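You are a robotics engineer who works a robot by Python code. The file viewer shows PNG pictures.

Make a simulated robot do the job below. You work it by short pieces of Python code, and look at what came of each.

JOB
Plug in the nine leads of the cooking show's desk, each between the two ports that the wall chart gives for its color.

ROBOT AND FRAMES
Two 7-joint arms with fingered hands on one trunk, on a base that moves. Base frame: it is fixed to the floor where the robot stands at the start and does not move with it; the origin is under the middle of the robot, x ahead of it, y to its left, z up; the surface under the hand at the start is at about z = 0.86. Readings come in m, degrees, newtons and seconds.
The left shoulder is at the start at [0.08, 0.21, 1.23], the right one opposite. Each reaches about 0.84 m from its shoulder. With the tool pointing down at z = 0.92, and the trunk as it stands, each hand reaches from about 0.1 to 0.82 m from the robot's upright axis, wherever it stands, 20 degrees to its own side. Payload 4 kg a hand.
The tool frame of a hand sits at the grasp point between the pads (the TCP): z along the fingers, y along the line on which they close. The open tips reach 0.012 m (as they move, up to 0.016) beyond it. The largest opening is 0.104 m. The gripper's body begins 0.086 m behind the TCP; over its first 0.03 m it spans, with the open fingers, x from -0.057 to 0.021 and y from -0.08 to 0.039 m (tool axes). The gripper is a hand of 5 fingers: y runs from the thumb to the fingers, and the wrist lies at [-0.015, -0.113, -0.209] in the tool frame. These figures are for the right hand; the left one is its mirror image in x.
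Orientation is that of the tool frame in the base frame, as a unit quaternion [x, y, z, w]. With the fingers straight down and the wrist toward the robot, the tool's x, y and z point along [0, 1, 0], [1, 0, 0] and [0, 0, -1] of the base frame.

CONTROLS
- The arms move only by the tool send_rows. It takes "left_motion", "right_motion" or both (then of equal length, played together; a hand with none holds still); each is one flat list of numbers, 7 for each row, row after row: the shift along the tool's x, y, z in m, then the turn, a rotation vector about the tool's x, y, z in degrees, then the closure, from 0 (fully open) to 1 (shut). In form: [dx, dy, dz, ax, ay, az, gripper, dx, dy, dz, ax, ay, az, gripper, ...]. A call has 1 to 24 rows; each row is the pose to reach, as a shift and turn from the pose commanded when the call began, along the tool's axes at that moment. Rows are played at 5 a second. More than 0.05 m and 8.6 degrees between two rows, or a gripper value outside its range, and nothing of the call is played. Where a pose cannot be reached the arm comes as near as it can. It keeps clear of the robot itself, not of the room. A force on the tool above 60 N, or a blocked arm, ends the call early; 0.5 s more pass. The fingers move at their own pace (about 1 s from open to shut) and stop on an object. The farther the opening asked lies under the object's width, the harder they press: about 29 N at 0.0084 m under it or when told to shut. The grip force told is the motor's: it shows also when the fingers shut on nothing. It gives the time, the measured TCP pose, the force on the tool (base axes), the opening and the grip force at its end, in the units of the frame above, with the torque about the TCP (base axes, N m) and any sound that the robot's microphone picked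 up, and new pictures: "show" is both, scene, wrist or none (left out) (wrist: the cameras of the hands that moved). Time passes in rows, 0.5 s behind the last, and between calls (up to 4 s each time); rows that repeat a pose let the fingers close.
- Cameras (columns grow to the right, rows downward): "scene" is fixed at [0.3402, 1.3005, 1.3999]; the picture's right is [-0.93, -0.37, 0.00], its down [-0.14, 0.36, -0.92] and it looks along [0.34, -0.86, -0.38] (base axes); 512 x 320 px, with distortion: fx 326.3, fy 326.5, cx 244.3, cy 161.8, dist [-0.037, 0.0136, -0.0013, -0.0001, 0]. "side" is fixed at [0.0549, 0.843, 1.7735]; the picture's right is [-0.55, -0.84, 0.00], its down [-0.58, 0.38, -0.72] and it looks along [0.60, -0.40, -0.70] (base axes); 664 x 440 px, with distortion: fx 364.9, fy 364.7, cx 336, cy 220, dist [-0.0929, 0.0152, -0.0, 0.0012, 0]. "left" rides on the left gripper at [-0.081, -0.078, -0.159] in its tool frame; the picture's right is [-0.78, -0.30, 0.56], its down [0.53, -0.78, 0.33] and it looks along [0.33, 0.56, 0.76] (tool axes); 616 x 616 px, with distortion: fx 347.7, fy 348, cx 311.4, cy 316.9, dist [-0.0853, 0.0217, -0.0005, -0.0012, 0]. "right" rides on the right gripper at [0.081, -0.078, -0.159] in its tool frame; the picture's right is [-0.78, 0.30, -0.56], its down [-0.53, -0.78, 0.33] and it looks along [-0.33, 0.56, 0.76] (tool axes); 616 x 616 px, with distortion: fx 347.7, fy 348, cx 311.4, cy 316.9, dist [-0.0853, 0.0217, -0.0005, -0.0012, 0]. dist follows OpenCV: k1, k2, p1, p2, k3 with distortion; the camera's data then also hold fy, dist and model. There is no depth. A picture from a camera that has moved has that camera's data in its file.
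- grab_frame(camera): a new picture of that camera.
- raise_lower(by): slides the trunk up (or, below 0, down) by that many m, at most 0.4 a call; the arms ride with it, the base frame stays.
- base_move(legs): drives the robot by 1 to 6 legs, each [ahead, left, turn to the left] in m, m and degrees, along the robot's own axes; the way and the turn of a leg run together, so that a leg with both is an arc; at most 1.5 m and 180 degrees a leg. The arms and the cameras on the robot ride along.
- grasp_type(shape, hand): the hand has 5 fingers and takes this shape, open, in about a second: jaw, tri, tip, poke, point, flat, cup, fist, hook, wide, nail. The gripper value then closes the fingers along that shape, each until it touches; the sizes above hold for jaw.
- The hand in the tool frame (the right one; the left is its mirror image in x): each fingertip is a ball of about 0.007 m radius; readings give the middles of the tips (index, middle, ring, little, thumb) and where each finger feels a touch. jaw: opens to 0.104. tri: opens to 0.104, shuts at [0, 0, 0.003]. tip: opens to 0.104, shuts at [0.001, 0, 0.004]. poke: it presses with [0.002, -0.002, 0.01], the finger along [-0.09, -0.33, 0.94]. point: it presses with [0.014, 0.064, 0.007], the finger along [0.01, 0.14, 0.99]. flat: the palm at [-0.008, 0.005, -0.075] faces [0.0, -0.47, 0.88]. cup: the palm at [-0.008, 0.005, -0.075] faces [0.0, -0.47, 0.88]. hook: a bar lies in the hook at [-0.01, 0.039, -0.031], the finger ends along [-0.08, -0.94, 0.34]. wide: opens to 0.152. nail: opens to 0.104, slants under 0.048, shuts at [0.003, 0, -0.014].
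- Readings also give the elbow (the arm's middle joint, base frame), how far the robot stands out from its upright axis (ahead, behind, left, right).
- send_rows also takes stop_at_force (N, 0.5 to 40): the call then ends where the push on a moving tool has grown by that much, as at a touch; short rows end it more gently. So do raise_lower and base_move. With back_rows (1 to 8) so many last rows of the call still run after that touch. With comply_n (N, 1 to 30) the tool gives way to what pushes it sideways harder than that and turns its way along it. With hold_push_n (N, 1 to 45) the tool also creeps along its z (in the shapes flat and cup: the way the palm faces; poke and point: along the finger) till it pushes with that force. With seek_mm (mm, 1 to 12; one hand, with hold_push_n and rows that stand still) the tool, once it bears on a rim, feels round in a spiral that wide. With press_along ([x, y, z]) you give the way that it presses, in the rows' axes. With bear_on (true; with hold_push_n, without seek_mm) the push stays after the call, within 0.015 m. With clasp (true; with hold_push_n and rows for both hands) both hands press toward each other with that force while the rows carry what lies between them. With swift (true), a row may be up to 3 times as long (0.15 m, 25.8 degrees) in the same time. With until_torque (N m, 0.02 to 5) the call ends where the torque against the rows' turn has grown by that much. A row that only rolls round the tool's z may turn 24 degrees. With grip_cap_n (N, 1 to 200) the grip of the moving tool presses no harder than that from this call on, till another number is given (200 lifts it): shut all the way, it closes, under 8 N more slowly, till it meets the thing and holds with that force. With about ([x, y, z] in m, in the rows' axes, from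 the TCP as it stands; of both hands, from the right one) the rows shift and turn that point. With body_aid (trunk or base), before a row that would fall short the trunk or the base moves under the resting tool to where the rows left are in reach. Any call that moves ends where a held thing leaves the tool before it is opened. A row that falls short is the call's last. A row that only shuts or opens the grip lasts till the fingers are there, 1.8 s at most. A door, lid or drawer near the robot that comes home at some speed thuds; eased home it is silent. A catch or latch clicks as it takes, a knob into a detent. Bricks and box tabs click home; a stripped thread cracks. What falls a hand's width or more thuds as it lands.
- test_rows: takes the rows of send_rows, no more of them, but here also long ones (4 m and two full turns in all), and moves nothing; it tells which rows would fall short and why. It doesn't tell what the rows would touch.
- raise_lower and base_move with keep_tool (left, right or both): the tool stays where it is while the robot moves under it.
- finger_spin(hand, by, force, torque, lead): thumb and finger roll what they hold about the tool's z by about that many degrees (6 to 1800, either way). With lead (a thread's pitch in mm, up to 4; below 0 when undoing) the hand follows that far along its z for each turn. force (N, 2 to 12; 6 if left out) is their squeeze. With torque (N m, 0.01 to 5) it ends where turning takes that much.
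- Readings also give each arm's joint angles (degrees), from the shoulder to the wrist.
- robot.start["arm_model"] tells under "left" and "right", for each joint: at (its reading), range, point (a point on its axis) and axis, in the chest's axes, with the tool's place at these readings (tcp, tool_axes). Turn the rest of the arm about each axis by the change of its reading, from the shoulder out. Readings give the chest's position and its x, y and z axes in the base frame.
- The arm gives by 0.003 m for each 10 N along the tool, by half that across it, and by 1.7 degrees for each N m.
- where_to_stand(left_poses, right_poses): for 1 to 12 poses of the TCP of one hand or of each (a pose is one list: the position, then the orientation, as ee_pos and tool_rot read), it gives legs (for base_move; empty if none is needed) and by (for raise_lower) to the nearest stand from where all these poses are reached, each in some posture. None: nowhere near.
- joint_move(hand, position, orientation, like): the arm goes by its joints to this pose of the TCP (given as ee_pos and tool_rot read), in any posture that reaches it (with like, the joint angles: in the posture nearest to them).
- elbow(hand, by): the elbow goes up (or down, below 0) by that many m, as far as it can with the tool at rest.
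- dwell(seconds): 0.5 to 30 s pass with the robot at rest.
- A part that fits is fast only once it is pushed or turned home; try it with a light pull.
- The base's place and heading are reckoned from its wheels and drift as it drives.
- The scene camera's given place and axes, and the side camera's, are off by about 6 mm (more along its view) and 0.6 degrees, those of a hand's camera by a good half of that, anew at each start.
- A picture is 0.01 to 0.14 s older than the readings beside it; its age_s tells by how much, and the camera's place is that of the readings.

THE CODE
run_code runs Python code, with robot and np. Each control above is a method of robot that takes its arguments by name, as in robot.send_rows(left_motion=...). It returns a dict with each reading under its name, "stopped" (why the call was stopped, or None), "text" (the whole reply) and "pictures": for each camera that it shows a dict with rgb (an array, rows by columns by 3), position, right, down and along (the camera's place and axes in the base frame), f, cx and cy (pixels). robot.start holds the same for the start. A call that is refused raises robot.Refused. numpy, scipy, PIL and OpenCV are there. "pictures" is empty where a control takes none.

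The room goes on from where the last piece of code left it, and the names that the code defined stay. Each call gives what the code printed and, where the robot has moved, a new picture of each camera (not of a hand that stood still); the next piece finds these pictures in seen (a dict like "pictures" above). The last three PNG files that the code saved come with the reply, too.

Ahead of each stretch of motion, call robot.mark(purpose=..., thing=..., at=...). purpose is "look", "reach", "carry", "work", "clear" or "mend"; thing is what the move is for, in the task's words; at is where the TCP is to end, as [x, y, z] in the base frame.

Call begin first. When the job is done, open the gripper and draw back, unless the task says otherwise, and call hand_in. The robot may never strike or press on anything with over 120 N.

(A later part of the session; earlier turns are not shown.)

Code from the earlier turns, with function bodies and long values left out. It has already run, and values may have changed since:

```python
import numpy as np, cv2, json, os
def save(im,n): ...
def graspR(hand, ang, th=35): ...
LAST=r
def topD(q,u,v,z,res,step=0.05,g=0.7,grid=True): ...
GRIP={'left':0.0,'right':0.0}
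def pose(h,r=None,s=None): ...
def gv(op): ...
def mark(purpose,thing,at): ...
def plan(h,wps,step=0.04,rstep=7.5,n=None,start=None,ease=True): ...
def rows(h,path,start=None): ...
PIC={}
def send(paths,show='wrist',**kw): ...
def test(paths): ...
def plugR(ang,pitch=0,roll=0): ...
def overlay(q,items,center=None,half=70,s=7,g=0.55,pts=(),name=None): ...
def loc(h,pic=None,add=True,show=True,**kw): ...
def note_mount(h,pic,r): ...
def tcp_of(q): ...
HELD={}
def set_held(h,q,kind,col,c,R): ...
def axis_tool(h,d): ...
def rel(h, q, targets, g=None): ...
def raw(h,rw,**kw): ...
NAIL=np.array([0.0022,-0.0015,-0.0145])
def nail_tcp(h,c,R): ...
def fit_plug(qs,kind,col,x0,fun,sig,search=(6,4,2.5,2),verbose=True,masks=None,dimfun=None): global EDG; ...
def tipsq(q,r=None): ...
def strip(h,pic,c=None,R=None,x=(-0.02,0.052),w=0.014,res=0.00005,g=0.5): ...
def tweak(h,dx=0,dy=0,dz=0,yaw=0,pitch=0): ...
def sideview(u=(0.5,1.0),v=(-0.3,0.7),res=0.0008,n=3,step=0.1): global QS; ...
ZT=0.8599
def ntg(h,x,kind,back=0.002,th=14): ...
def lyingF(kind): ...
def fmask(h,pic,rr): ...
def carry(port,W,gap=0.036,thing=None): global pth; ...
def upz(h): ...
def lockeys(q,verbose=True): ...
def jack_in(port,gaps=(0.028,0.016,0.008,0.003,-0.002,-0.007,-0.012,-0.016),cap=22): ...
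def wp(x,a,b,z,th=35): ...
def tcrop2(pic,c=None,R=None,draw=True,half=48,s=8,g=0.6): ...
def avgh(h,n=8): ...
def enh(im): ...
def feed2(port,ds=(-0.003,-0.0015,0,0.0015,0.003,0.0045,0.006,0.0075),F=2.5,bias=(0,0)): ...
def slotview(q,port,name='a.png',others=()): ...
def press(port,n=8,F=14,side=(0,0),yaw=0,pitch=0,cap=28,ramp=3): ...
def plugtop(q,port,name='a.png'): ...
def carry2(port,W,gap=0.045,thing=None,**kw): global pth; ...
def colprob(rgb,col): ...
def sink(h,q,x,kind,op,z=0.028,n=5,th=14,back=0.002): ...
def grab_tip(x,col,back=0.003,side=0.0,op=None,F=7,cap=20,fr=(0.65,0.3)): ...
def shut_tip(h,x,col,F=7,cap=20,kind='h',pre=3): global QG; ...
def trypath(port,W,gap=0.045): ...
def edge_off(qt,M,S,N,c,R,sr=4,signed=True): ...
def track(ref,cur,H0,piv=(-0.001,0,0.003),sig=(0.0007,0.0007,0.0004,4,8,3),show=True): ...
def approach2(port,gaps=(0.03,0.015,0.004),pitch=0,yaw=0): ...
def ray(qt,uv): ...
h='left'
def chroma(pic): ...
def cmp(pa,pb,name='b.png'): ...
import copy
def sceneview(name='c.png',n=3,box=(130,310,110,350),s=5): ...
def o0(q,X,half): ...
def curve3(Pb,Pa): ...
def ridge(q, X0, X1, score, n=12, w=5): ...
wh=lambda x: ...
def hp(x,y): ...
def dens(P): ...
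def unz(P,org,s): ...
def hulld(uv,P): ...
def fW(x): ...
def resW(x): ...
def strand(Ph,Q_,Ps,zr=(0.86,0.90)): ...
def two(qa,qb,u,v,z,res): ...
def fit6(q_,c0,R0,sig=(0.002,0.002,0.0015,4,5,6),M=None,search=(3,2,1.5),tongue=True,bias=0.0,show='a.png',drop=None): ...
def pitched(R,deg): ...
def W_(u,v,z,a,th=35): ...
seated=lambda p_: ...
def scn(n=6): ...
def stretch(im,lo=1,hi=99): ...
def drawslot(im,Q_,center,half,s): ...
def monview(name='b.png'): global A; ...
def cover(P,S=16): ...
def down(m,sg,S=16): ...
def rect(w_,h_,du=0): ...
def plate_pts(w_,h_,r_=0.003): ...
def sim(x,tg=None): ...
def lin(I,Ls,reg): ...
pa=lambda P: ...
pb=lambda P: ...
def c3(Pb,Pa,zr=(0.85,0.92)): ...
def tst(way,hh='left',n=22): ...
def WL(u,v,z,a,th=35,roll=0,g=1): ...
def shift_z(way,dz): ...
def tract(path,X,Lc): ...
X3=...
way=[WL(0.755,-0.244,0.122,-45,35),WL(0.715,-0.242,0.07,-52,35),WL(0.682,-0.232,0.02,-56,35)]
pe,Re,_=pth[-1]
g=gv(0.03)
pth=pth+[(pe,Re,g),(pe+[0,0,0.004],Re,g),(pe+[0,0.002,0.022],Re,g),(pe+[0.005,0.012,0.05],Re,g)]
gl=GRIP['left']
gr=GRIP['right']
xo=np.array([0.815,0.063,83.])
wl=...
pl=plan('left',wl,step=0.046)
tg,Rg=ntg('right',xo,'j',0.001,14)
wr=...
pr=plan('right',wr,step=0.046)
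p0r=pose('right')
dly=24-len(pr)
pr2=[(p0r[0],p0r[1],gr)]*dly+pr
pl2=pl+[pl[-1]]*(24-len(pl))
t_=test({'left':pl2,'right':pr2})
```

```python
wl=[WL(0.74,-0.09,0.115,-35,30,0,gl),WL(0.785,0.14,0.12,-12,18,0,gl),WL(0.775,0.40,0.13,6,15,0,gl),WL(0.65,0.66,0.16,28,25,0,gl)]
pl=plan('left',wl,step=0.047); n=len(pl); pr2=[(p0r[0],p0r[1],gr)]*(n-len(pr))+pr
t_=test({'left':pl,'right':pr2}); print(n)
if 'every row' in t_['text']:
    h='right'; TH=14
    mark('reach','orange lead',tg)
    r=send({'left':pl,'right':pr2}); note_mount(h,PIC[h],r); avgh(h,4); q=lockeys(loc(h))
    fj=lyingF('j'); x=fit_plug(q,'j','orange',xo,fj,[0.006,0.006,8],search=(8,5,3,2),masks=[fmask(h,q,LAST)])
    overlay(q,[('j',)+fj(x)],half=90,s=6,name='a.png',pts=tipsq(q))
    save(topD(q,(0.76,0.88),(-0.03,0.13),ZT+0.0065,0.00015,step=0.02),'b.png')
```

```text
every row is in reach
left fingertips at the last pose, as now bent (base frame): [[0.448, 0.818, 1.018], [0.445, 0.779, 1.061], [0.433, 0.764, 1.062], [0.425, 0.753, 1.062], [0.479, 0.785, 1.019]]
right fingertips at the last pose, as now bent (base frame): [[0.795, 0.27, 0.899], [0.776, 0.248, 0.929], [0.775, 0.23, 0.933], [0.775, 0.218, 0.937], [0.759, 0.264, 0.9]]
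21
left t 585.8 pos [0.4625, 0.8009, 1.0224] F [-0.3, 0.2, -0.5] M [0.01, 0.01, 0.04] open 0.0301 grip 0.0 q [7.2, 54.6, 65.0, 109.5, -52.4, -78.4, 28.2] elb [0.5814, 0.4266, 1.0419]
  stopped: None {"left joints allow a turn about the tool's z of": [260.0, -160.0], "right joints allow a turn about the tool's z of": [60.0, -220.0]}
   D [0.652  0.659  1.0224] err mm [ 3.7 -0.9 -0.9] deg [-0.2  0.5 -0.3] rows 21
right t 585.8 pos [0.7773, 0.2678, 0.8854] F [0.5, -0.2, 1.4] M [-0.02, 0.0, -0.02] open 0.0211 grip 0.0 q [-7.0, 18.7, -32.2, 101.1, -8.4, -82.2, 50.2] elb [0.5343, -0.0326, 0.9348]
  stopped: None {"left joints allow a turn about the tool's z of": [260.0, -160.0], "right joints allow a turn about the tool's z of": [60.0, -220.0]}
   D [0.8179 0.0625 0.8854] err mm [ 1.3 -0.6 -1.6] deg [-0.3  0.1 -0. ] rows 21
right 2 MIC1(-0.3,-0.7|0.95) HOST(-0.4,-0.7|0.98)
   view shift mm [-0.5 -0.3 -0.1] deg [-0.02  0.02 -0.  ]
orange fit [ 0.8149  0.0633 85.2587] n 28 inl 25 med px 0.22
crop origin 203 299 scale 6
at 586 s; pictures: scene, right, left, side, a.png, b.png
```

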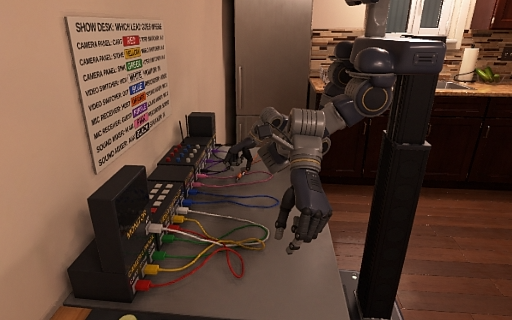

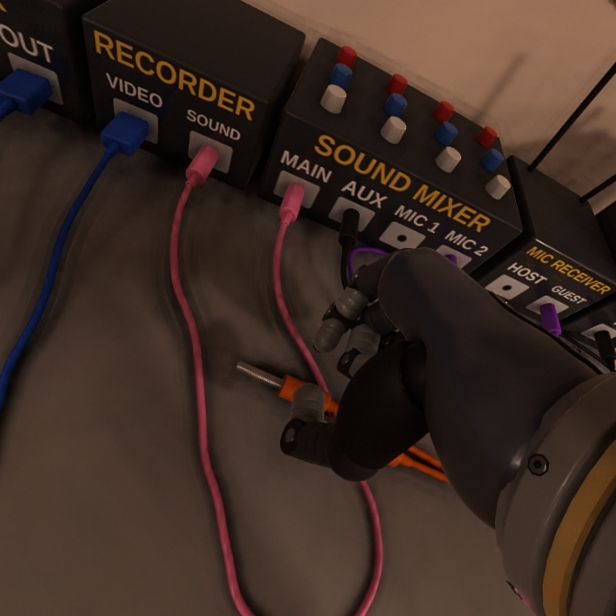

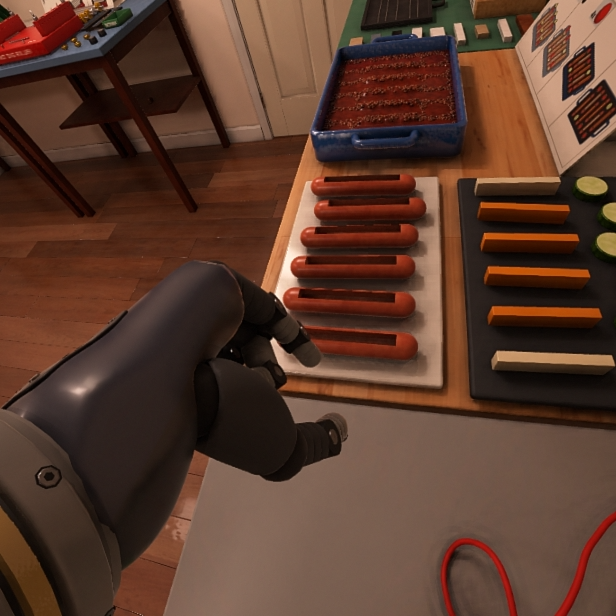

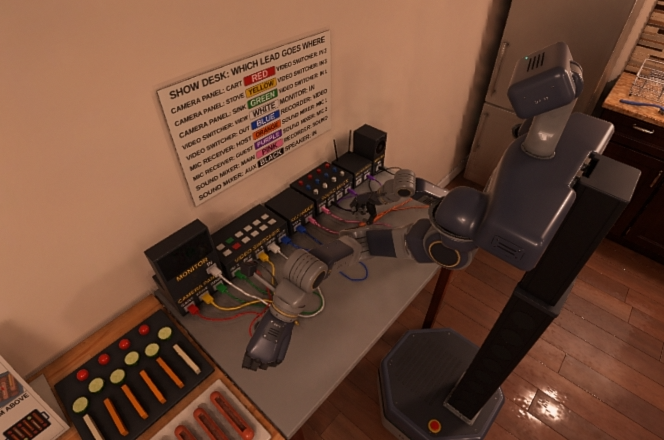

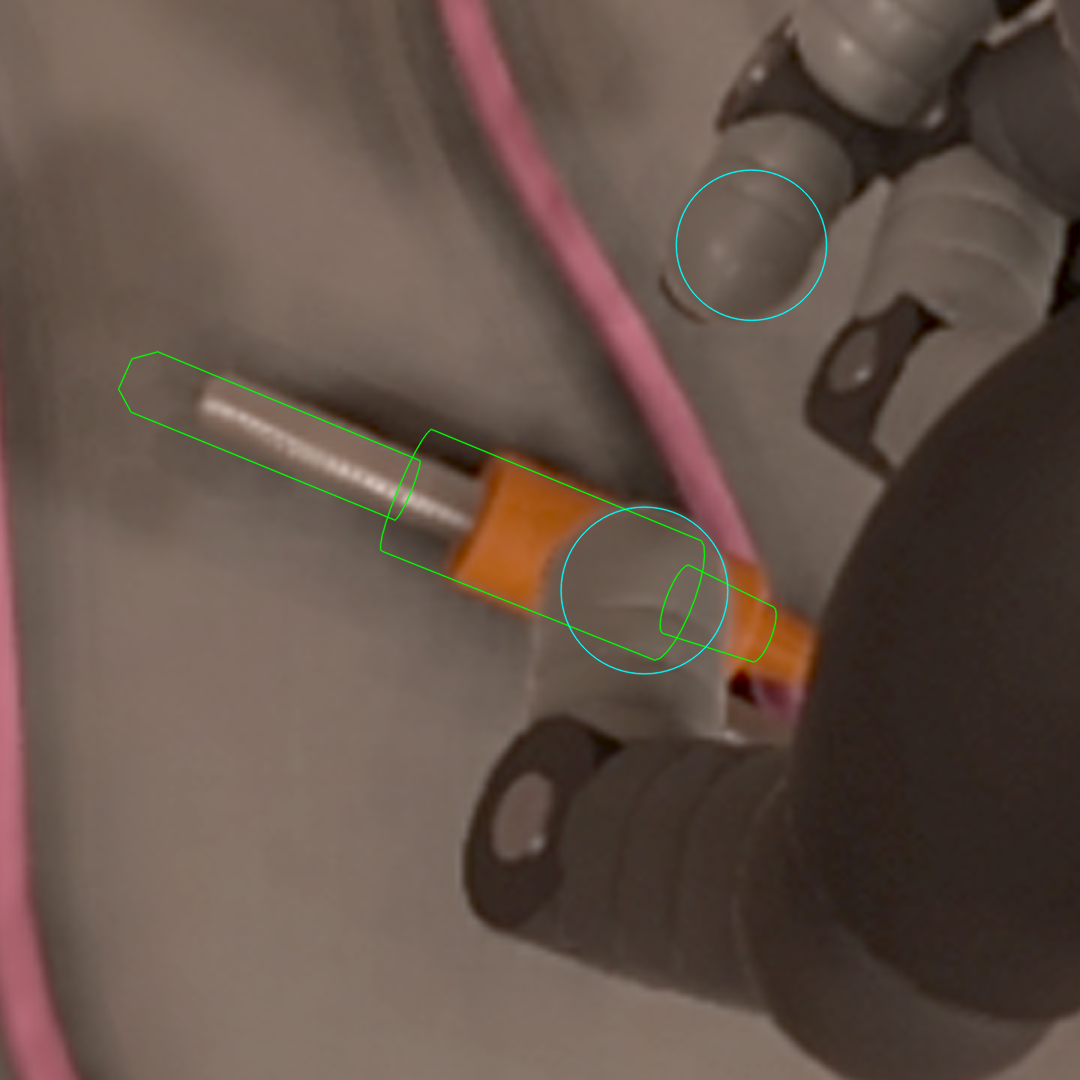

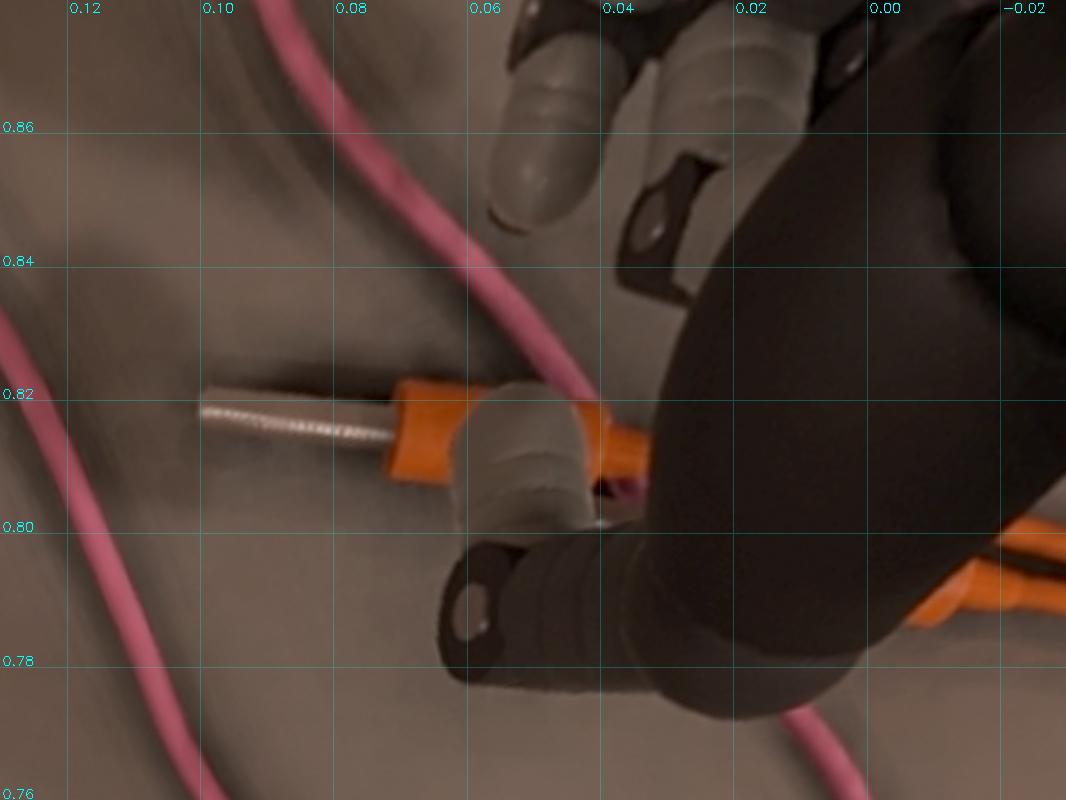

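```python
x=fit_plug(q,'j','orange',np.array([0.8148,0.055,85.3]),fj,[0.003,0.003,3],search=(4,3,2),masks=[fmask(h,q,LAST)])
overlay(q,[('j',)+fj(x)],half=70,s=7,name='b.png',pts=tipsq(q))
Q7=q
tg,Rg=ntg(h,x,'j',-0.003,14); tg=tg-Rg[:,1]*0.001; g=gv(0.017)
T=[(tg+[0,0,0.023],Rg),(tg+[0,0,0.013],Rg),(tg+[0,0,0.006],Rg),(tg+[0,0,0.0025],Rg)]
r=raw(h,rel(h,q,T,g)); note_mount(h,PIC[h],r); avgh(h,4); q=lockeys(loc(h,add=False)); print(r['right_fingertips'],r.get('right_touch'))
overlay(q,[('j',)+fj(x)],half=70,s=7,name='a.png',pts=tipsq(q))
for X,_ in tipsq(q): print((plugR(x[2]).T@(X-[x[0],x[1],ZT])*1e3).round(1))
```

```text
orange fit [ 0.8141  0.055  84.4965] n 50 inl 35 med px 0.28
crop origin 235 324 scale 7
right t 587.1 pos [0.7747, 0.2654, 0.8545] F [-0.1, -0.8, 0.3] M [0.0, -0.01, 0.02] open 0.0158 grip 0.0 q [-5.5, 14.3, -32.1, 98.9, -8.8, -75.3, 48.2] elb [0.5125, -0.0437, 0.9291]
  stopped: None {"right joints allow a turn about the tool's z of": [70.0, -220.0]}
   D [0.8147 0.0609 0.8545] F desk [-0.3 -0.7  0.3]
right 2 MIC1(0.1,0.1|0.99) HOST(-0.6,-0.2|0.99)
   view shift mm [-0.9  0.7  0.6] deg [-0.01  0.03 -0.  ]
[[0.0029, 0.0158, -0.0133], [-0.0082, -0.0044, -0.0468], [-0.0245, -0.0066, -0.0559], [-0.0367, -0.0083, -0.0617], [0.0024, -0.0151, -0.0149]] None
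crop origin 252 302 scale 7
[  4.9 -15.5   8.5]
[ 4.  15.4  9.9]
at 587 s; pictures: scene, right, side, b.png, a.png
```

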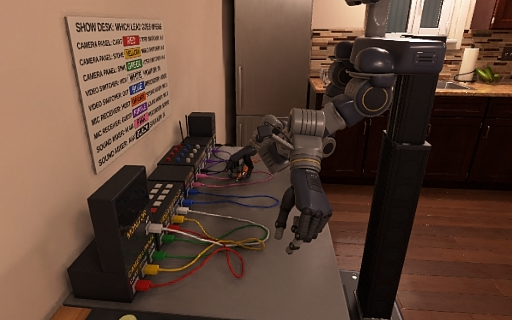

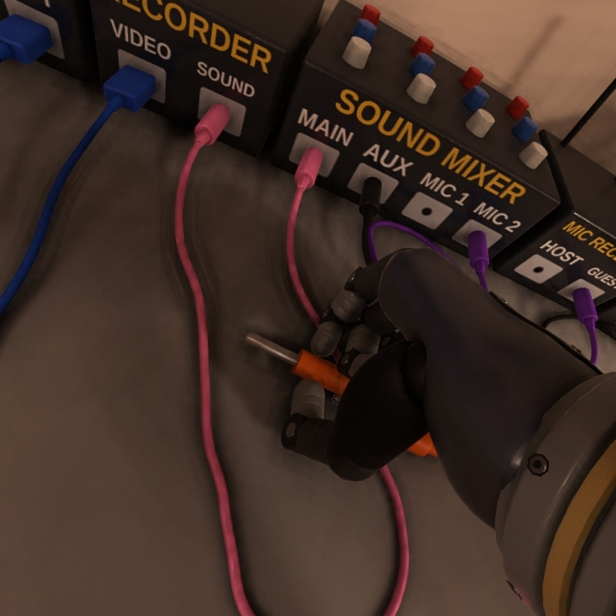

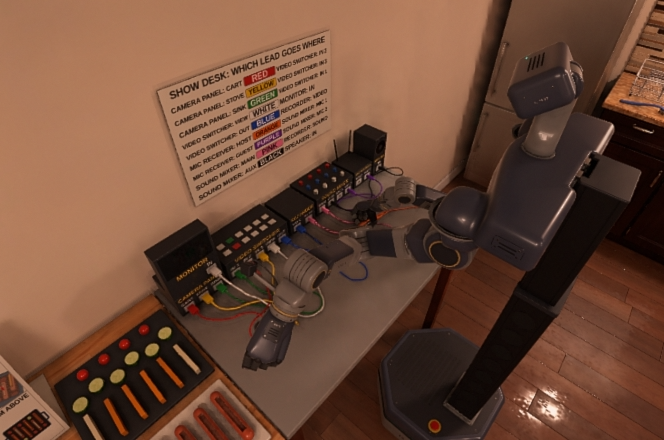

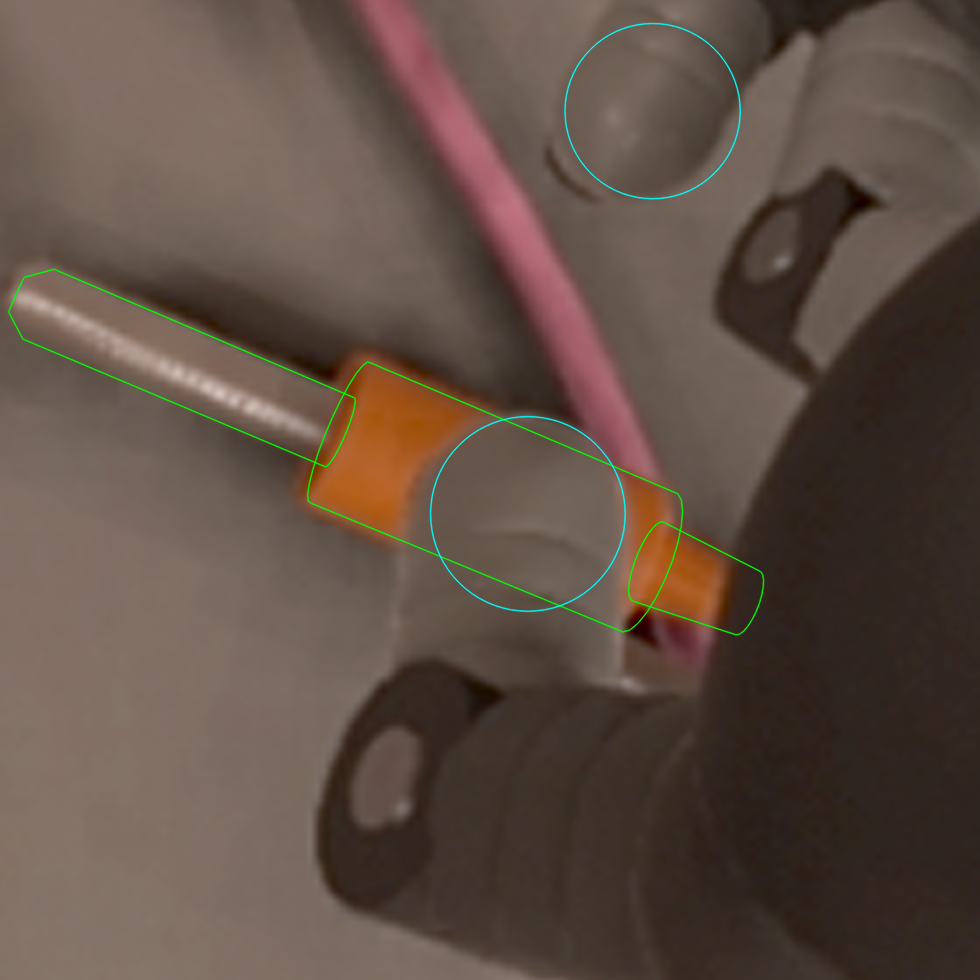

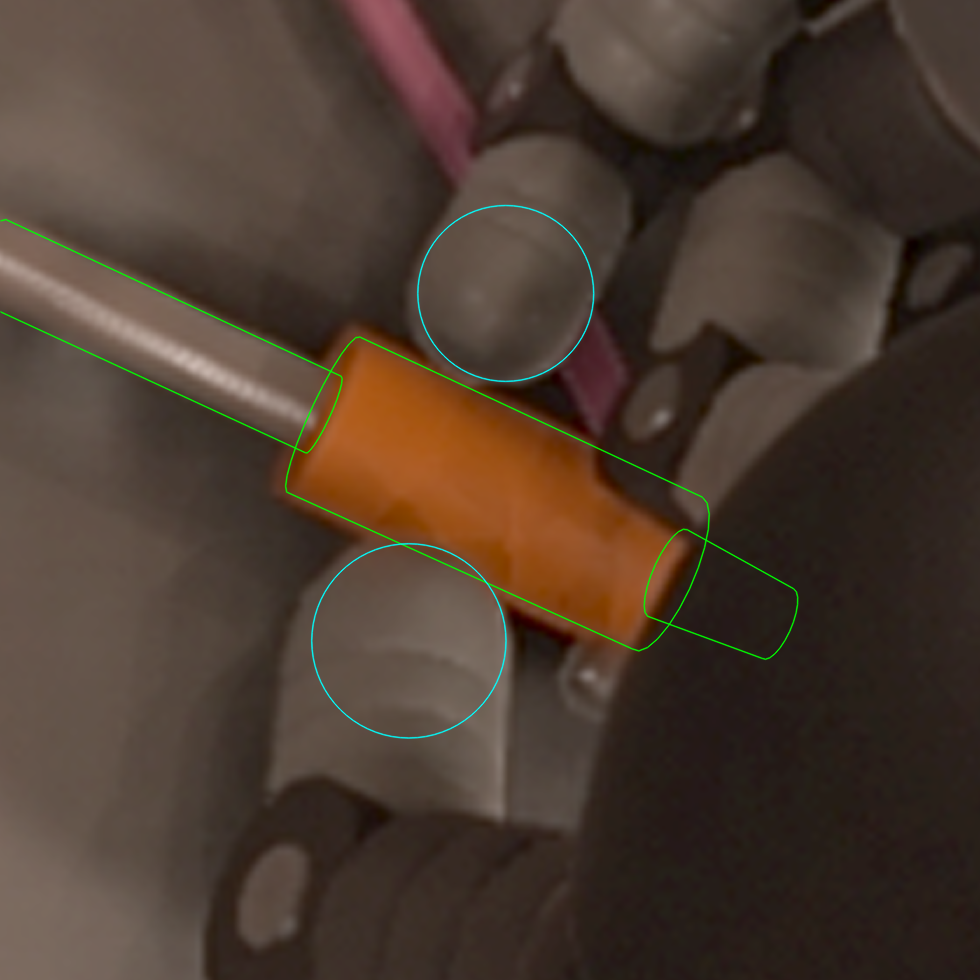

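```python
TH=18
p,R=tcp_of(q); nl=p+R@NAIL; Rg=graspR(h,x[2],18); tgt=nail_tcp(h,nl-plugR(x[2])[:,0]*0.0022,Rg); g=GRIP[h]
rw=rows(h,[(tgt,Rg,g),(tgt,Rg,g),(tgt,Rg,g),(tgt,Rg,1),(tgt,Rg,1),(tgt,Rg,1)],start=(p,R))
r=raw(h,rw,hold_push_n=3,press_along=axis_tool(h,[0,0,-1]),grip_cap_n=20); note_mount(h,PIC[h],r); avgh(h,5); print(r['right_fingertips'],r.get('right_touch'))
q=lockeys(loc(h,add=False)); QG=q
x=fit_plug(q,'j','orange',x,fj,[0.002,0.002,3],search=(4,2.5,2),masks=[fmask(h,q,LAST)])
c,R=fj(x); set_held(h,q,'j','orange',c,R); print('up',upz(h))
overlay(q,[('j',c,R)],center=c+R[:,0]*0.012,half=70,s=7,name='a.png',pts=tipsq(q)); save(strip(h,QG),'b.png')
for X,_ in tipsq(q): print((R.T@(X-c)*1e3).round(1))
```

```text
right t 589.2 pos [0.776, 0.2642, 0.8541] F [1.3, 0.6, 2.3] M [-0.03, -0.09, -0.01] open 0.0096 grip 19.9 q [-3.8, 11.9, -31.0, 100.0, -6.6, -71.3, 46.9] elb [0.503, -0.0472, 0.9288]
  stopped: None {'left_mean force': [-0.05, 0.21, 0.17], 'right_mean force': [0.99, 0.55, 2.55], 'right_touch': [[0.0038, 0.0069, -0.0146], None, None, None, [0.0021, -0.0056, -0.0151]], "right joints allow a turn about the tool's z of": [80.0, -220.0]}
   D [0.8157 0.0594 0.8541] F desk [1.4 0.2 2.3]
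[[0.0036, 0.0104, -0.0138], [-0.009, -0.004, -0.0558], [-0.0257, -0.0072, -0.0637], [-0.0363, -0.0076, -0.0685], [0.0027, -0.0105, -0.0152]] [[0.0038, 0.0069, -0.0146], None, None, None, [0.0021, -0.0056, -0.0151]]
right 2 MIC1(-0.3,0.6|0.99) HOST(-0.7,0.6|0.99)
   view shift mm [-0.1  0.2  0.5] deg [ 0.01  0.04 -0.04]
orange fit [ 0.8155  0.0553 82.4733] n 90 inl 81 med px 0.2
in hand: centre [  0.4   0.7 -13.4] skew yaw,pitch(-up),roll [-2.1 -0.3  0.3]
up 0.01282018164074637
crop origin 229 289 scale 7
[ 3.3 -9.6  1.4]
[ 1.3 11.2  2.4]
at 589 s; pictures: scene, right, side, a.png, b.png
```

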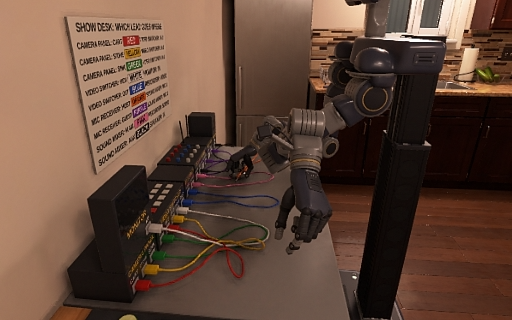

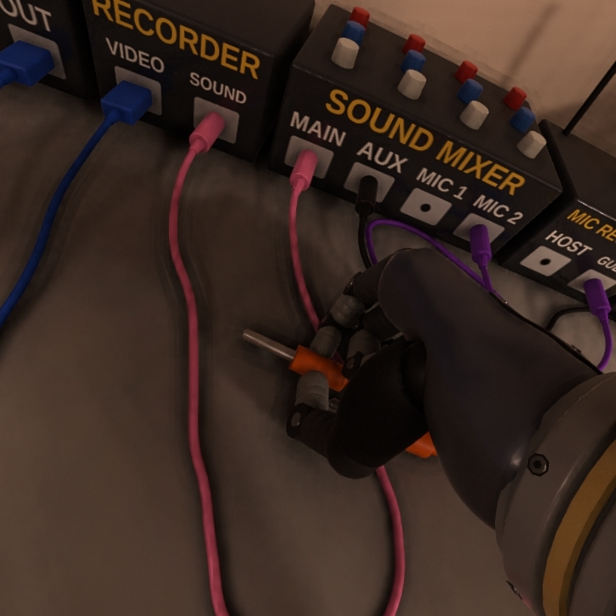

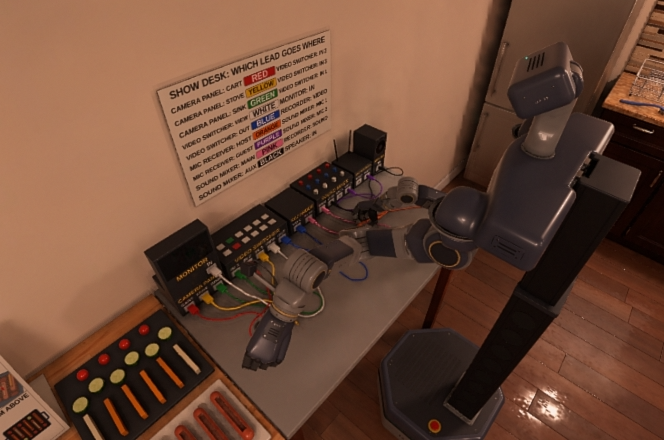

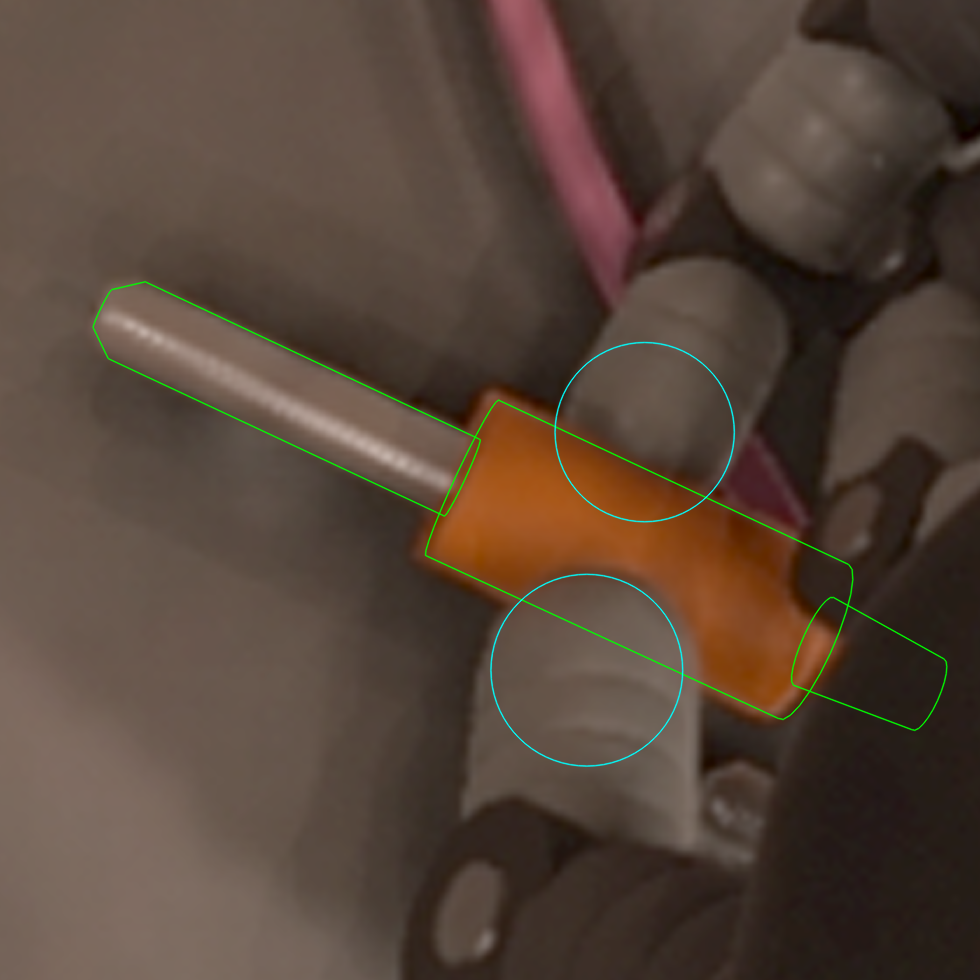

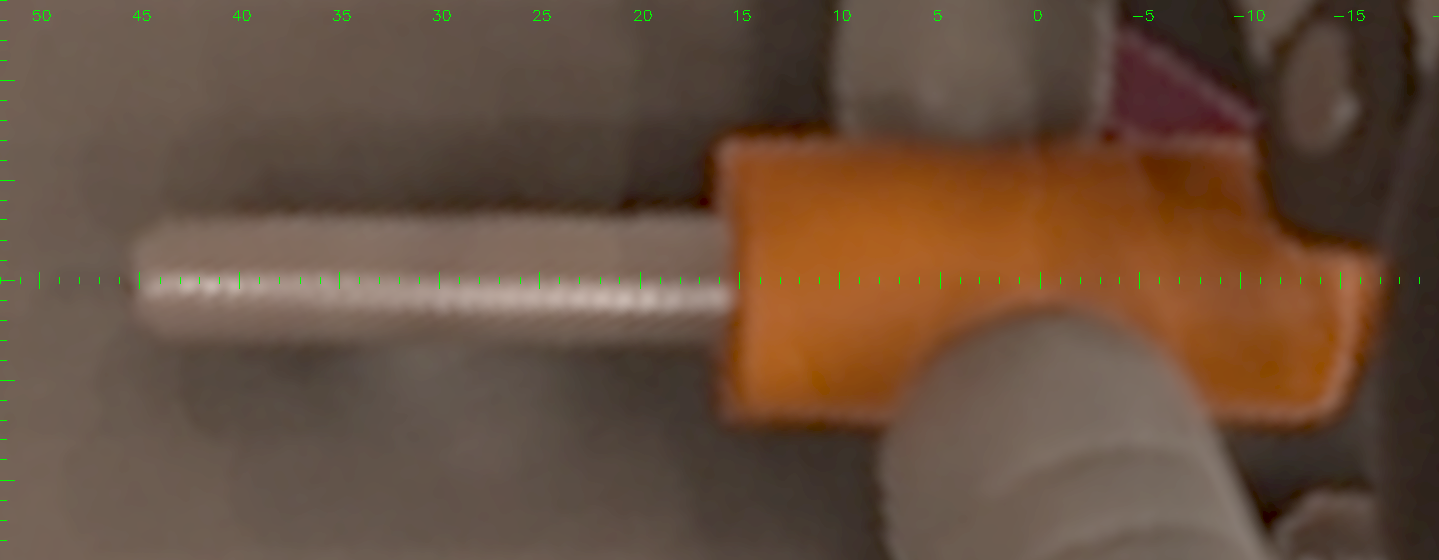

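```python
H0=copy.deepcopy(HELD[h])
W=[([0.8155,0.054,0.888],81),([0.822,0.01,0.915],58),([0.848,-0.07,0.915],20)]
t_=trypath('HOST',W,0.036)
if 'every row' in t_['text']:
    r=carry('HOST',W,gap=0.036); avgh(h,5); print(r.get('right_touch'))
    save(np.vstack([strip(h,QG),strip(h,PIC[h])]),'c.png')
```

```text
13
every row is in reach
right fingertips at the last pose, as now bent (base frame): [[0.89, 0.107, 0.881], [0.862, 0.115, 0.918], [0.845, 0.112, 0.92], [0.833, 0.109, 0.921], [0.883, 0.128, 0.883]]
right t 592.3 pos [0.8881, 0.1194, 0.8692] F [-0.6, 0.4, -0.7] M [-0.01, -0.04, -0.01] open 0.0094 grip 20.1 q [-12.1, 30.7, -17.9, 78.0, -33.0, -106.8, 110.7] elb [0.5804, 0.0015, 0.9561]
  stopped: None {'right_touch': [[0.003, 0.0068, -0.0139], None, None, None, [0.0021, -0.0064, -0.0149]], "right joints allow a turn about the tool's z of": [100.0, -300.0]}
   D [ 0.8864 -0.1095  0.8692] err mm [-0.7  0.6 -1.7] deg [ 0.1  0.2 -0.1] rows 13
right 2 HOST(-3.7,-2.4|0.98)
   view shift mm [-2.   0.  -0.5] deg [-0.03  0.04 -0.01]
  depth,v,z [-36.6   0.3  -2. ] ypr [-0.1  0.3  0.1] F,M (array([-0.48,  0.54, -0.7 ]), array([-0.02 , -0.036, -0.01 ])) heard None tips [0.0036, 0.0104, -0.0138] [0.0027, -0.0105, -0.0152]
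[[0.003, 0.0068, -0.0139], None, None, None, [0.0021, -0.0064, -0.0149]]
at 592 s; pictures: scene, right, side, a.png, b.png, c.png
```

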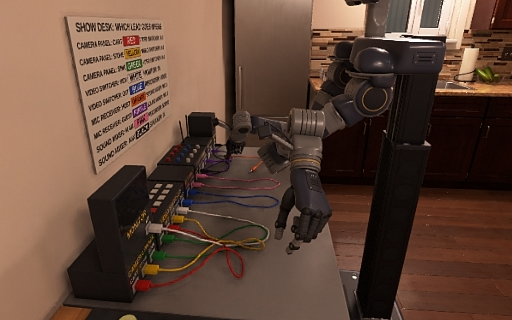

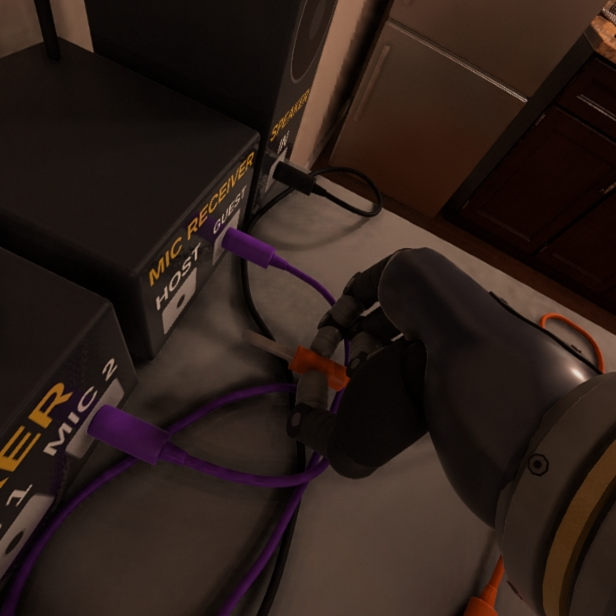

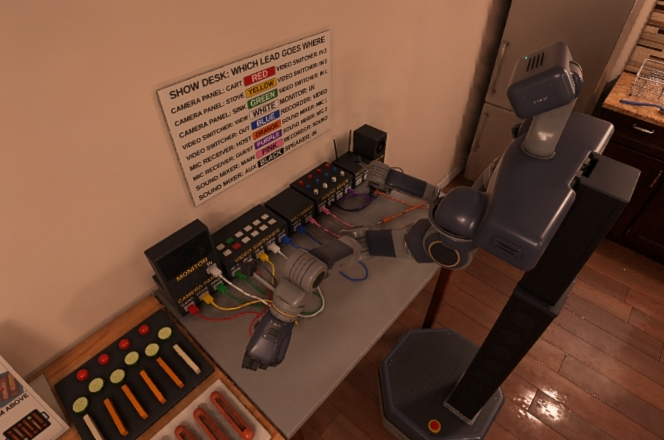

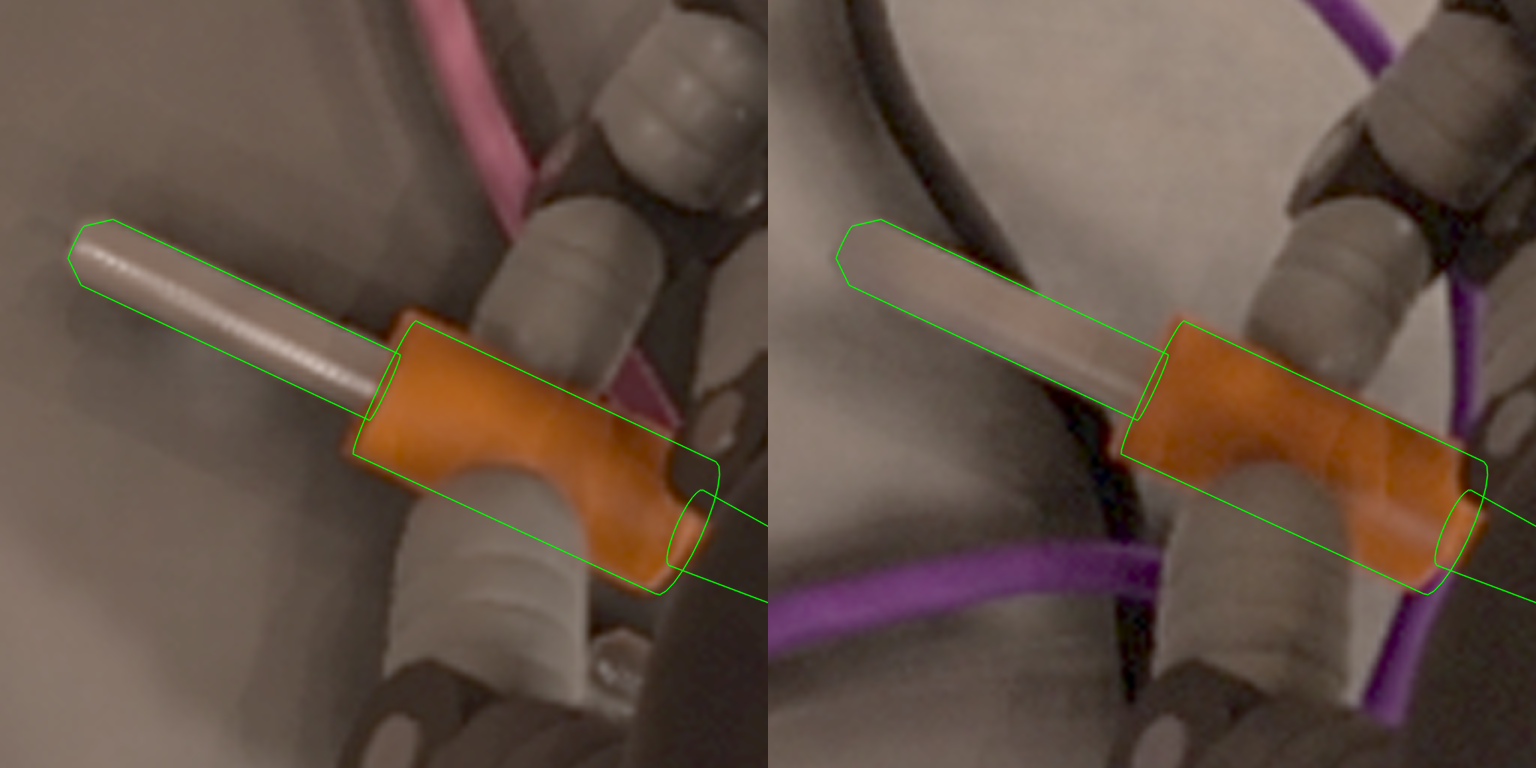

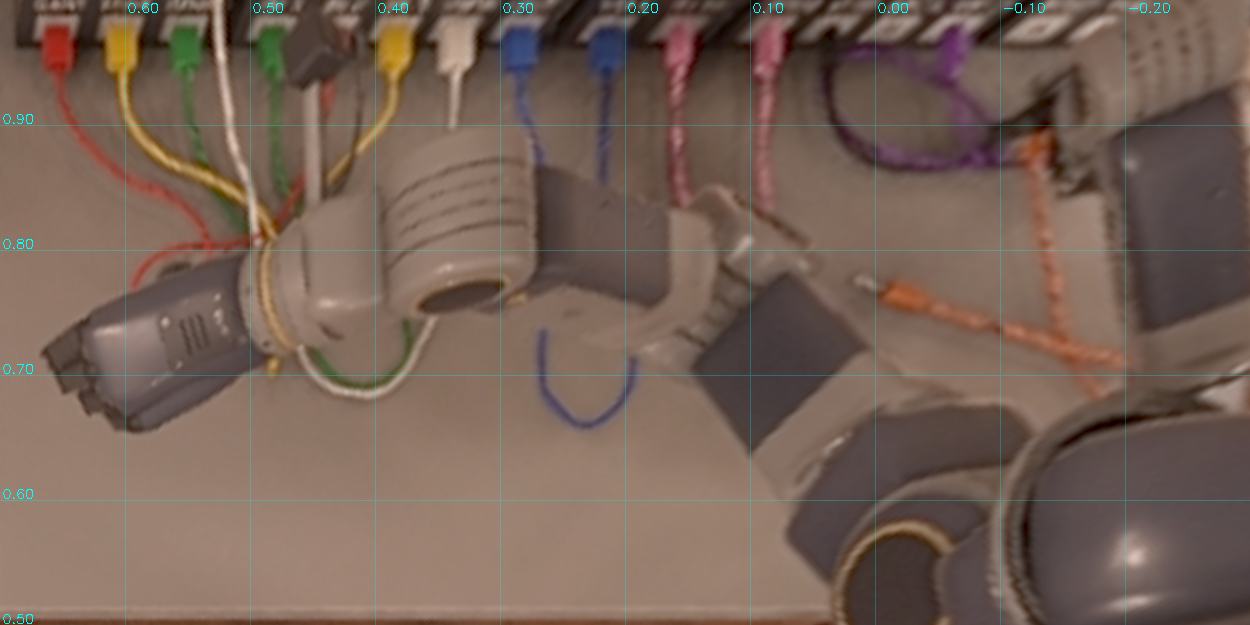

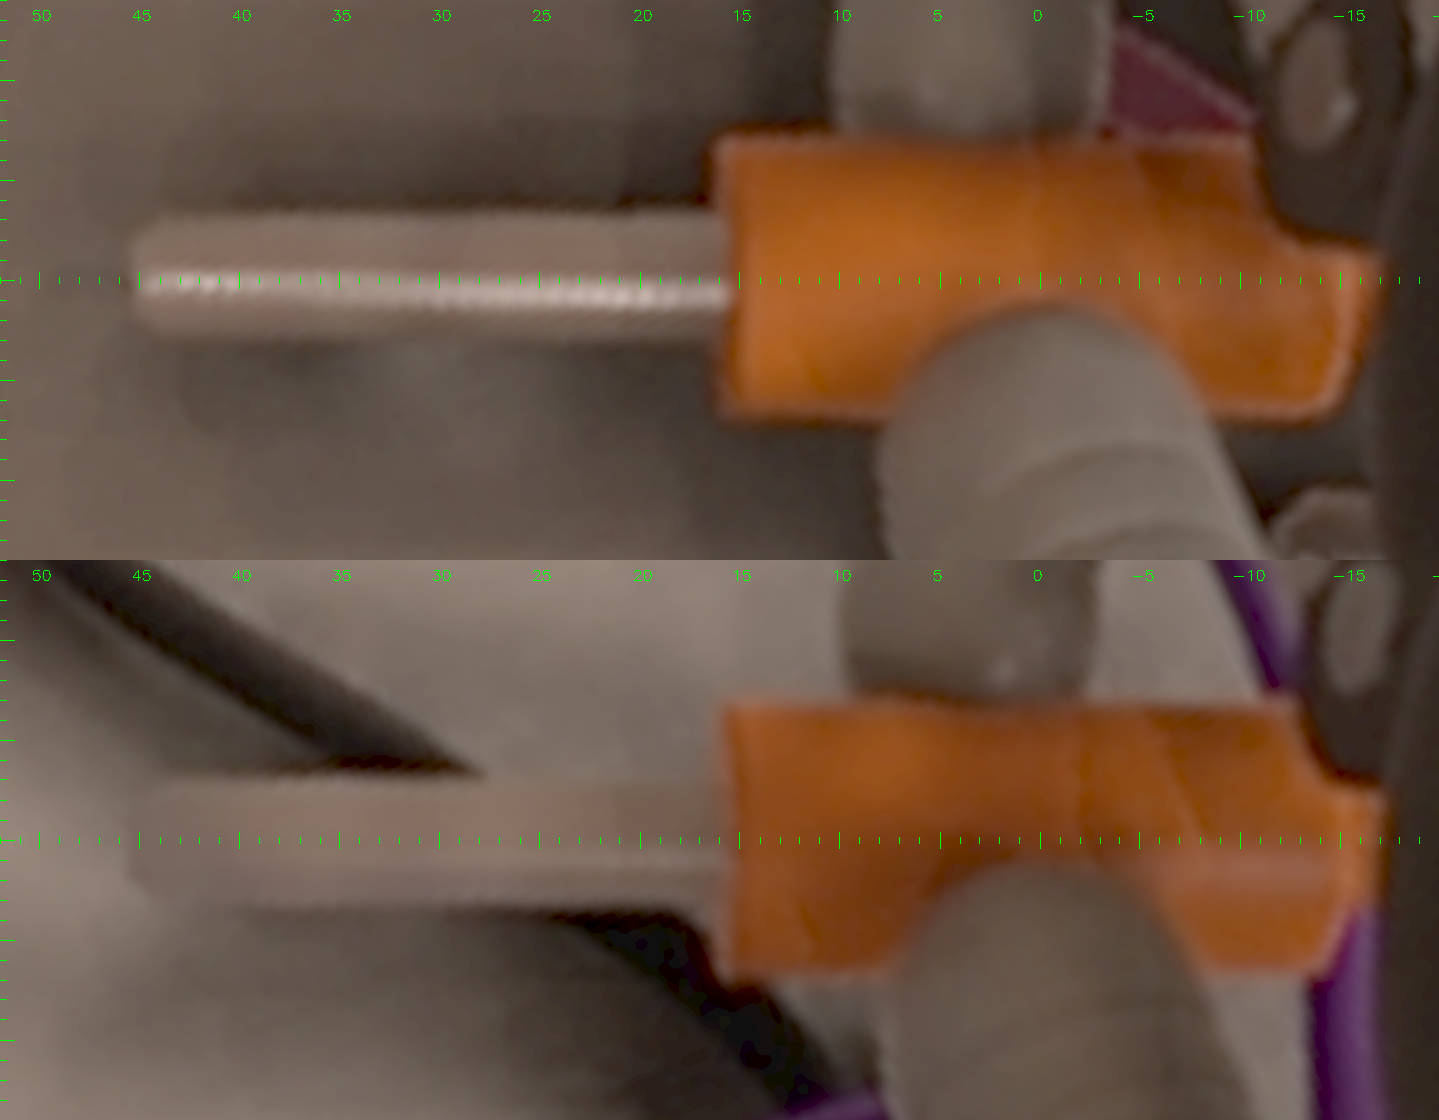

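```python
tweak(h,dz=0.0001,pitch=-1.2)
q=lockeys(loc(h,add=False))
r=jack_in('HOST',gaps=(0.024,0.013,0.006,0.002,-0.002,-0.007,-0.012,-0.016))
```

```text
right 2 HOST(-3.7,-2.4|0.98)
   view shift mm [-2.   0.  -0.5] deg [-0.03  0.04 -0.01]
right t 595.1 pos [0.933, 0.1294, 0.8701] F [0.3, -1.8, -0.2] M [0.0, 0.05, -0.1] open 0.0088 grip 22.3 q [-12.3, 37.5, -16.5, 67.4, -31.8, -101.3, 112.3] elb [0.6081, 0.0166, 0.9714]
  stopped: stopped in row 8 (right hand): the force on the tool changed by as much as was asked; the commanded pose now lies on the row's line, as far along as the tool got {'right_touch': [[0.0051, 0.0072, -0.0115], None, None, None, [0.0028, -0.0062, -0.0133]], "right joints allow a turn about the tool's z of": [80.0, -290.0], 'stopped in row 8 (right hand)': "the force on the tool changed by as much as was asked; the commanded pose now lies on the row's line, as far along as the tool got"}
   D [ 0.9324 -0.1115  0.8701] F desk [-0.2 -1.8 -0.2]
right 2 
   view shift mm [0. 0. 0.] deg [0. 0. 0.]
  depth,v,z [ 8.6 -0.  -0.6] ypr [-0.2 -0.1  0.3] F,M (array([-0.18, -1.82, -0.2 ]), array([ 0.013,  0.048, -0.1  ])) heard None tips [0.0045, 0.0113, -0.0138] [0.0027, -0.0105, -0.0152]
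at 595 s; pictures: scene, right, side, a.png, b.png
```

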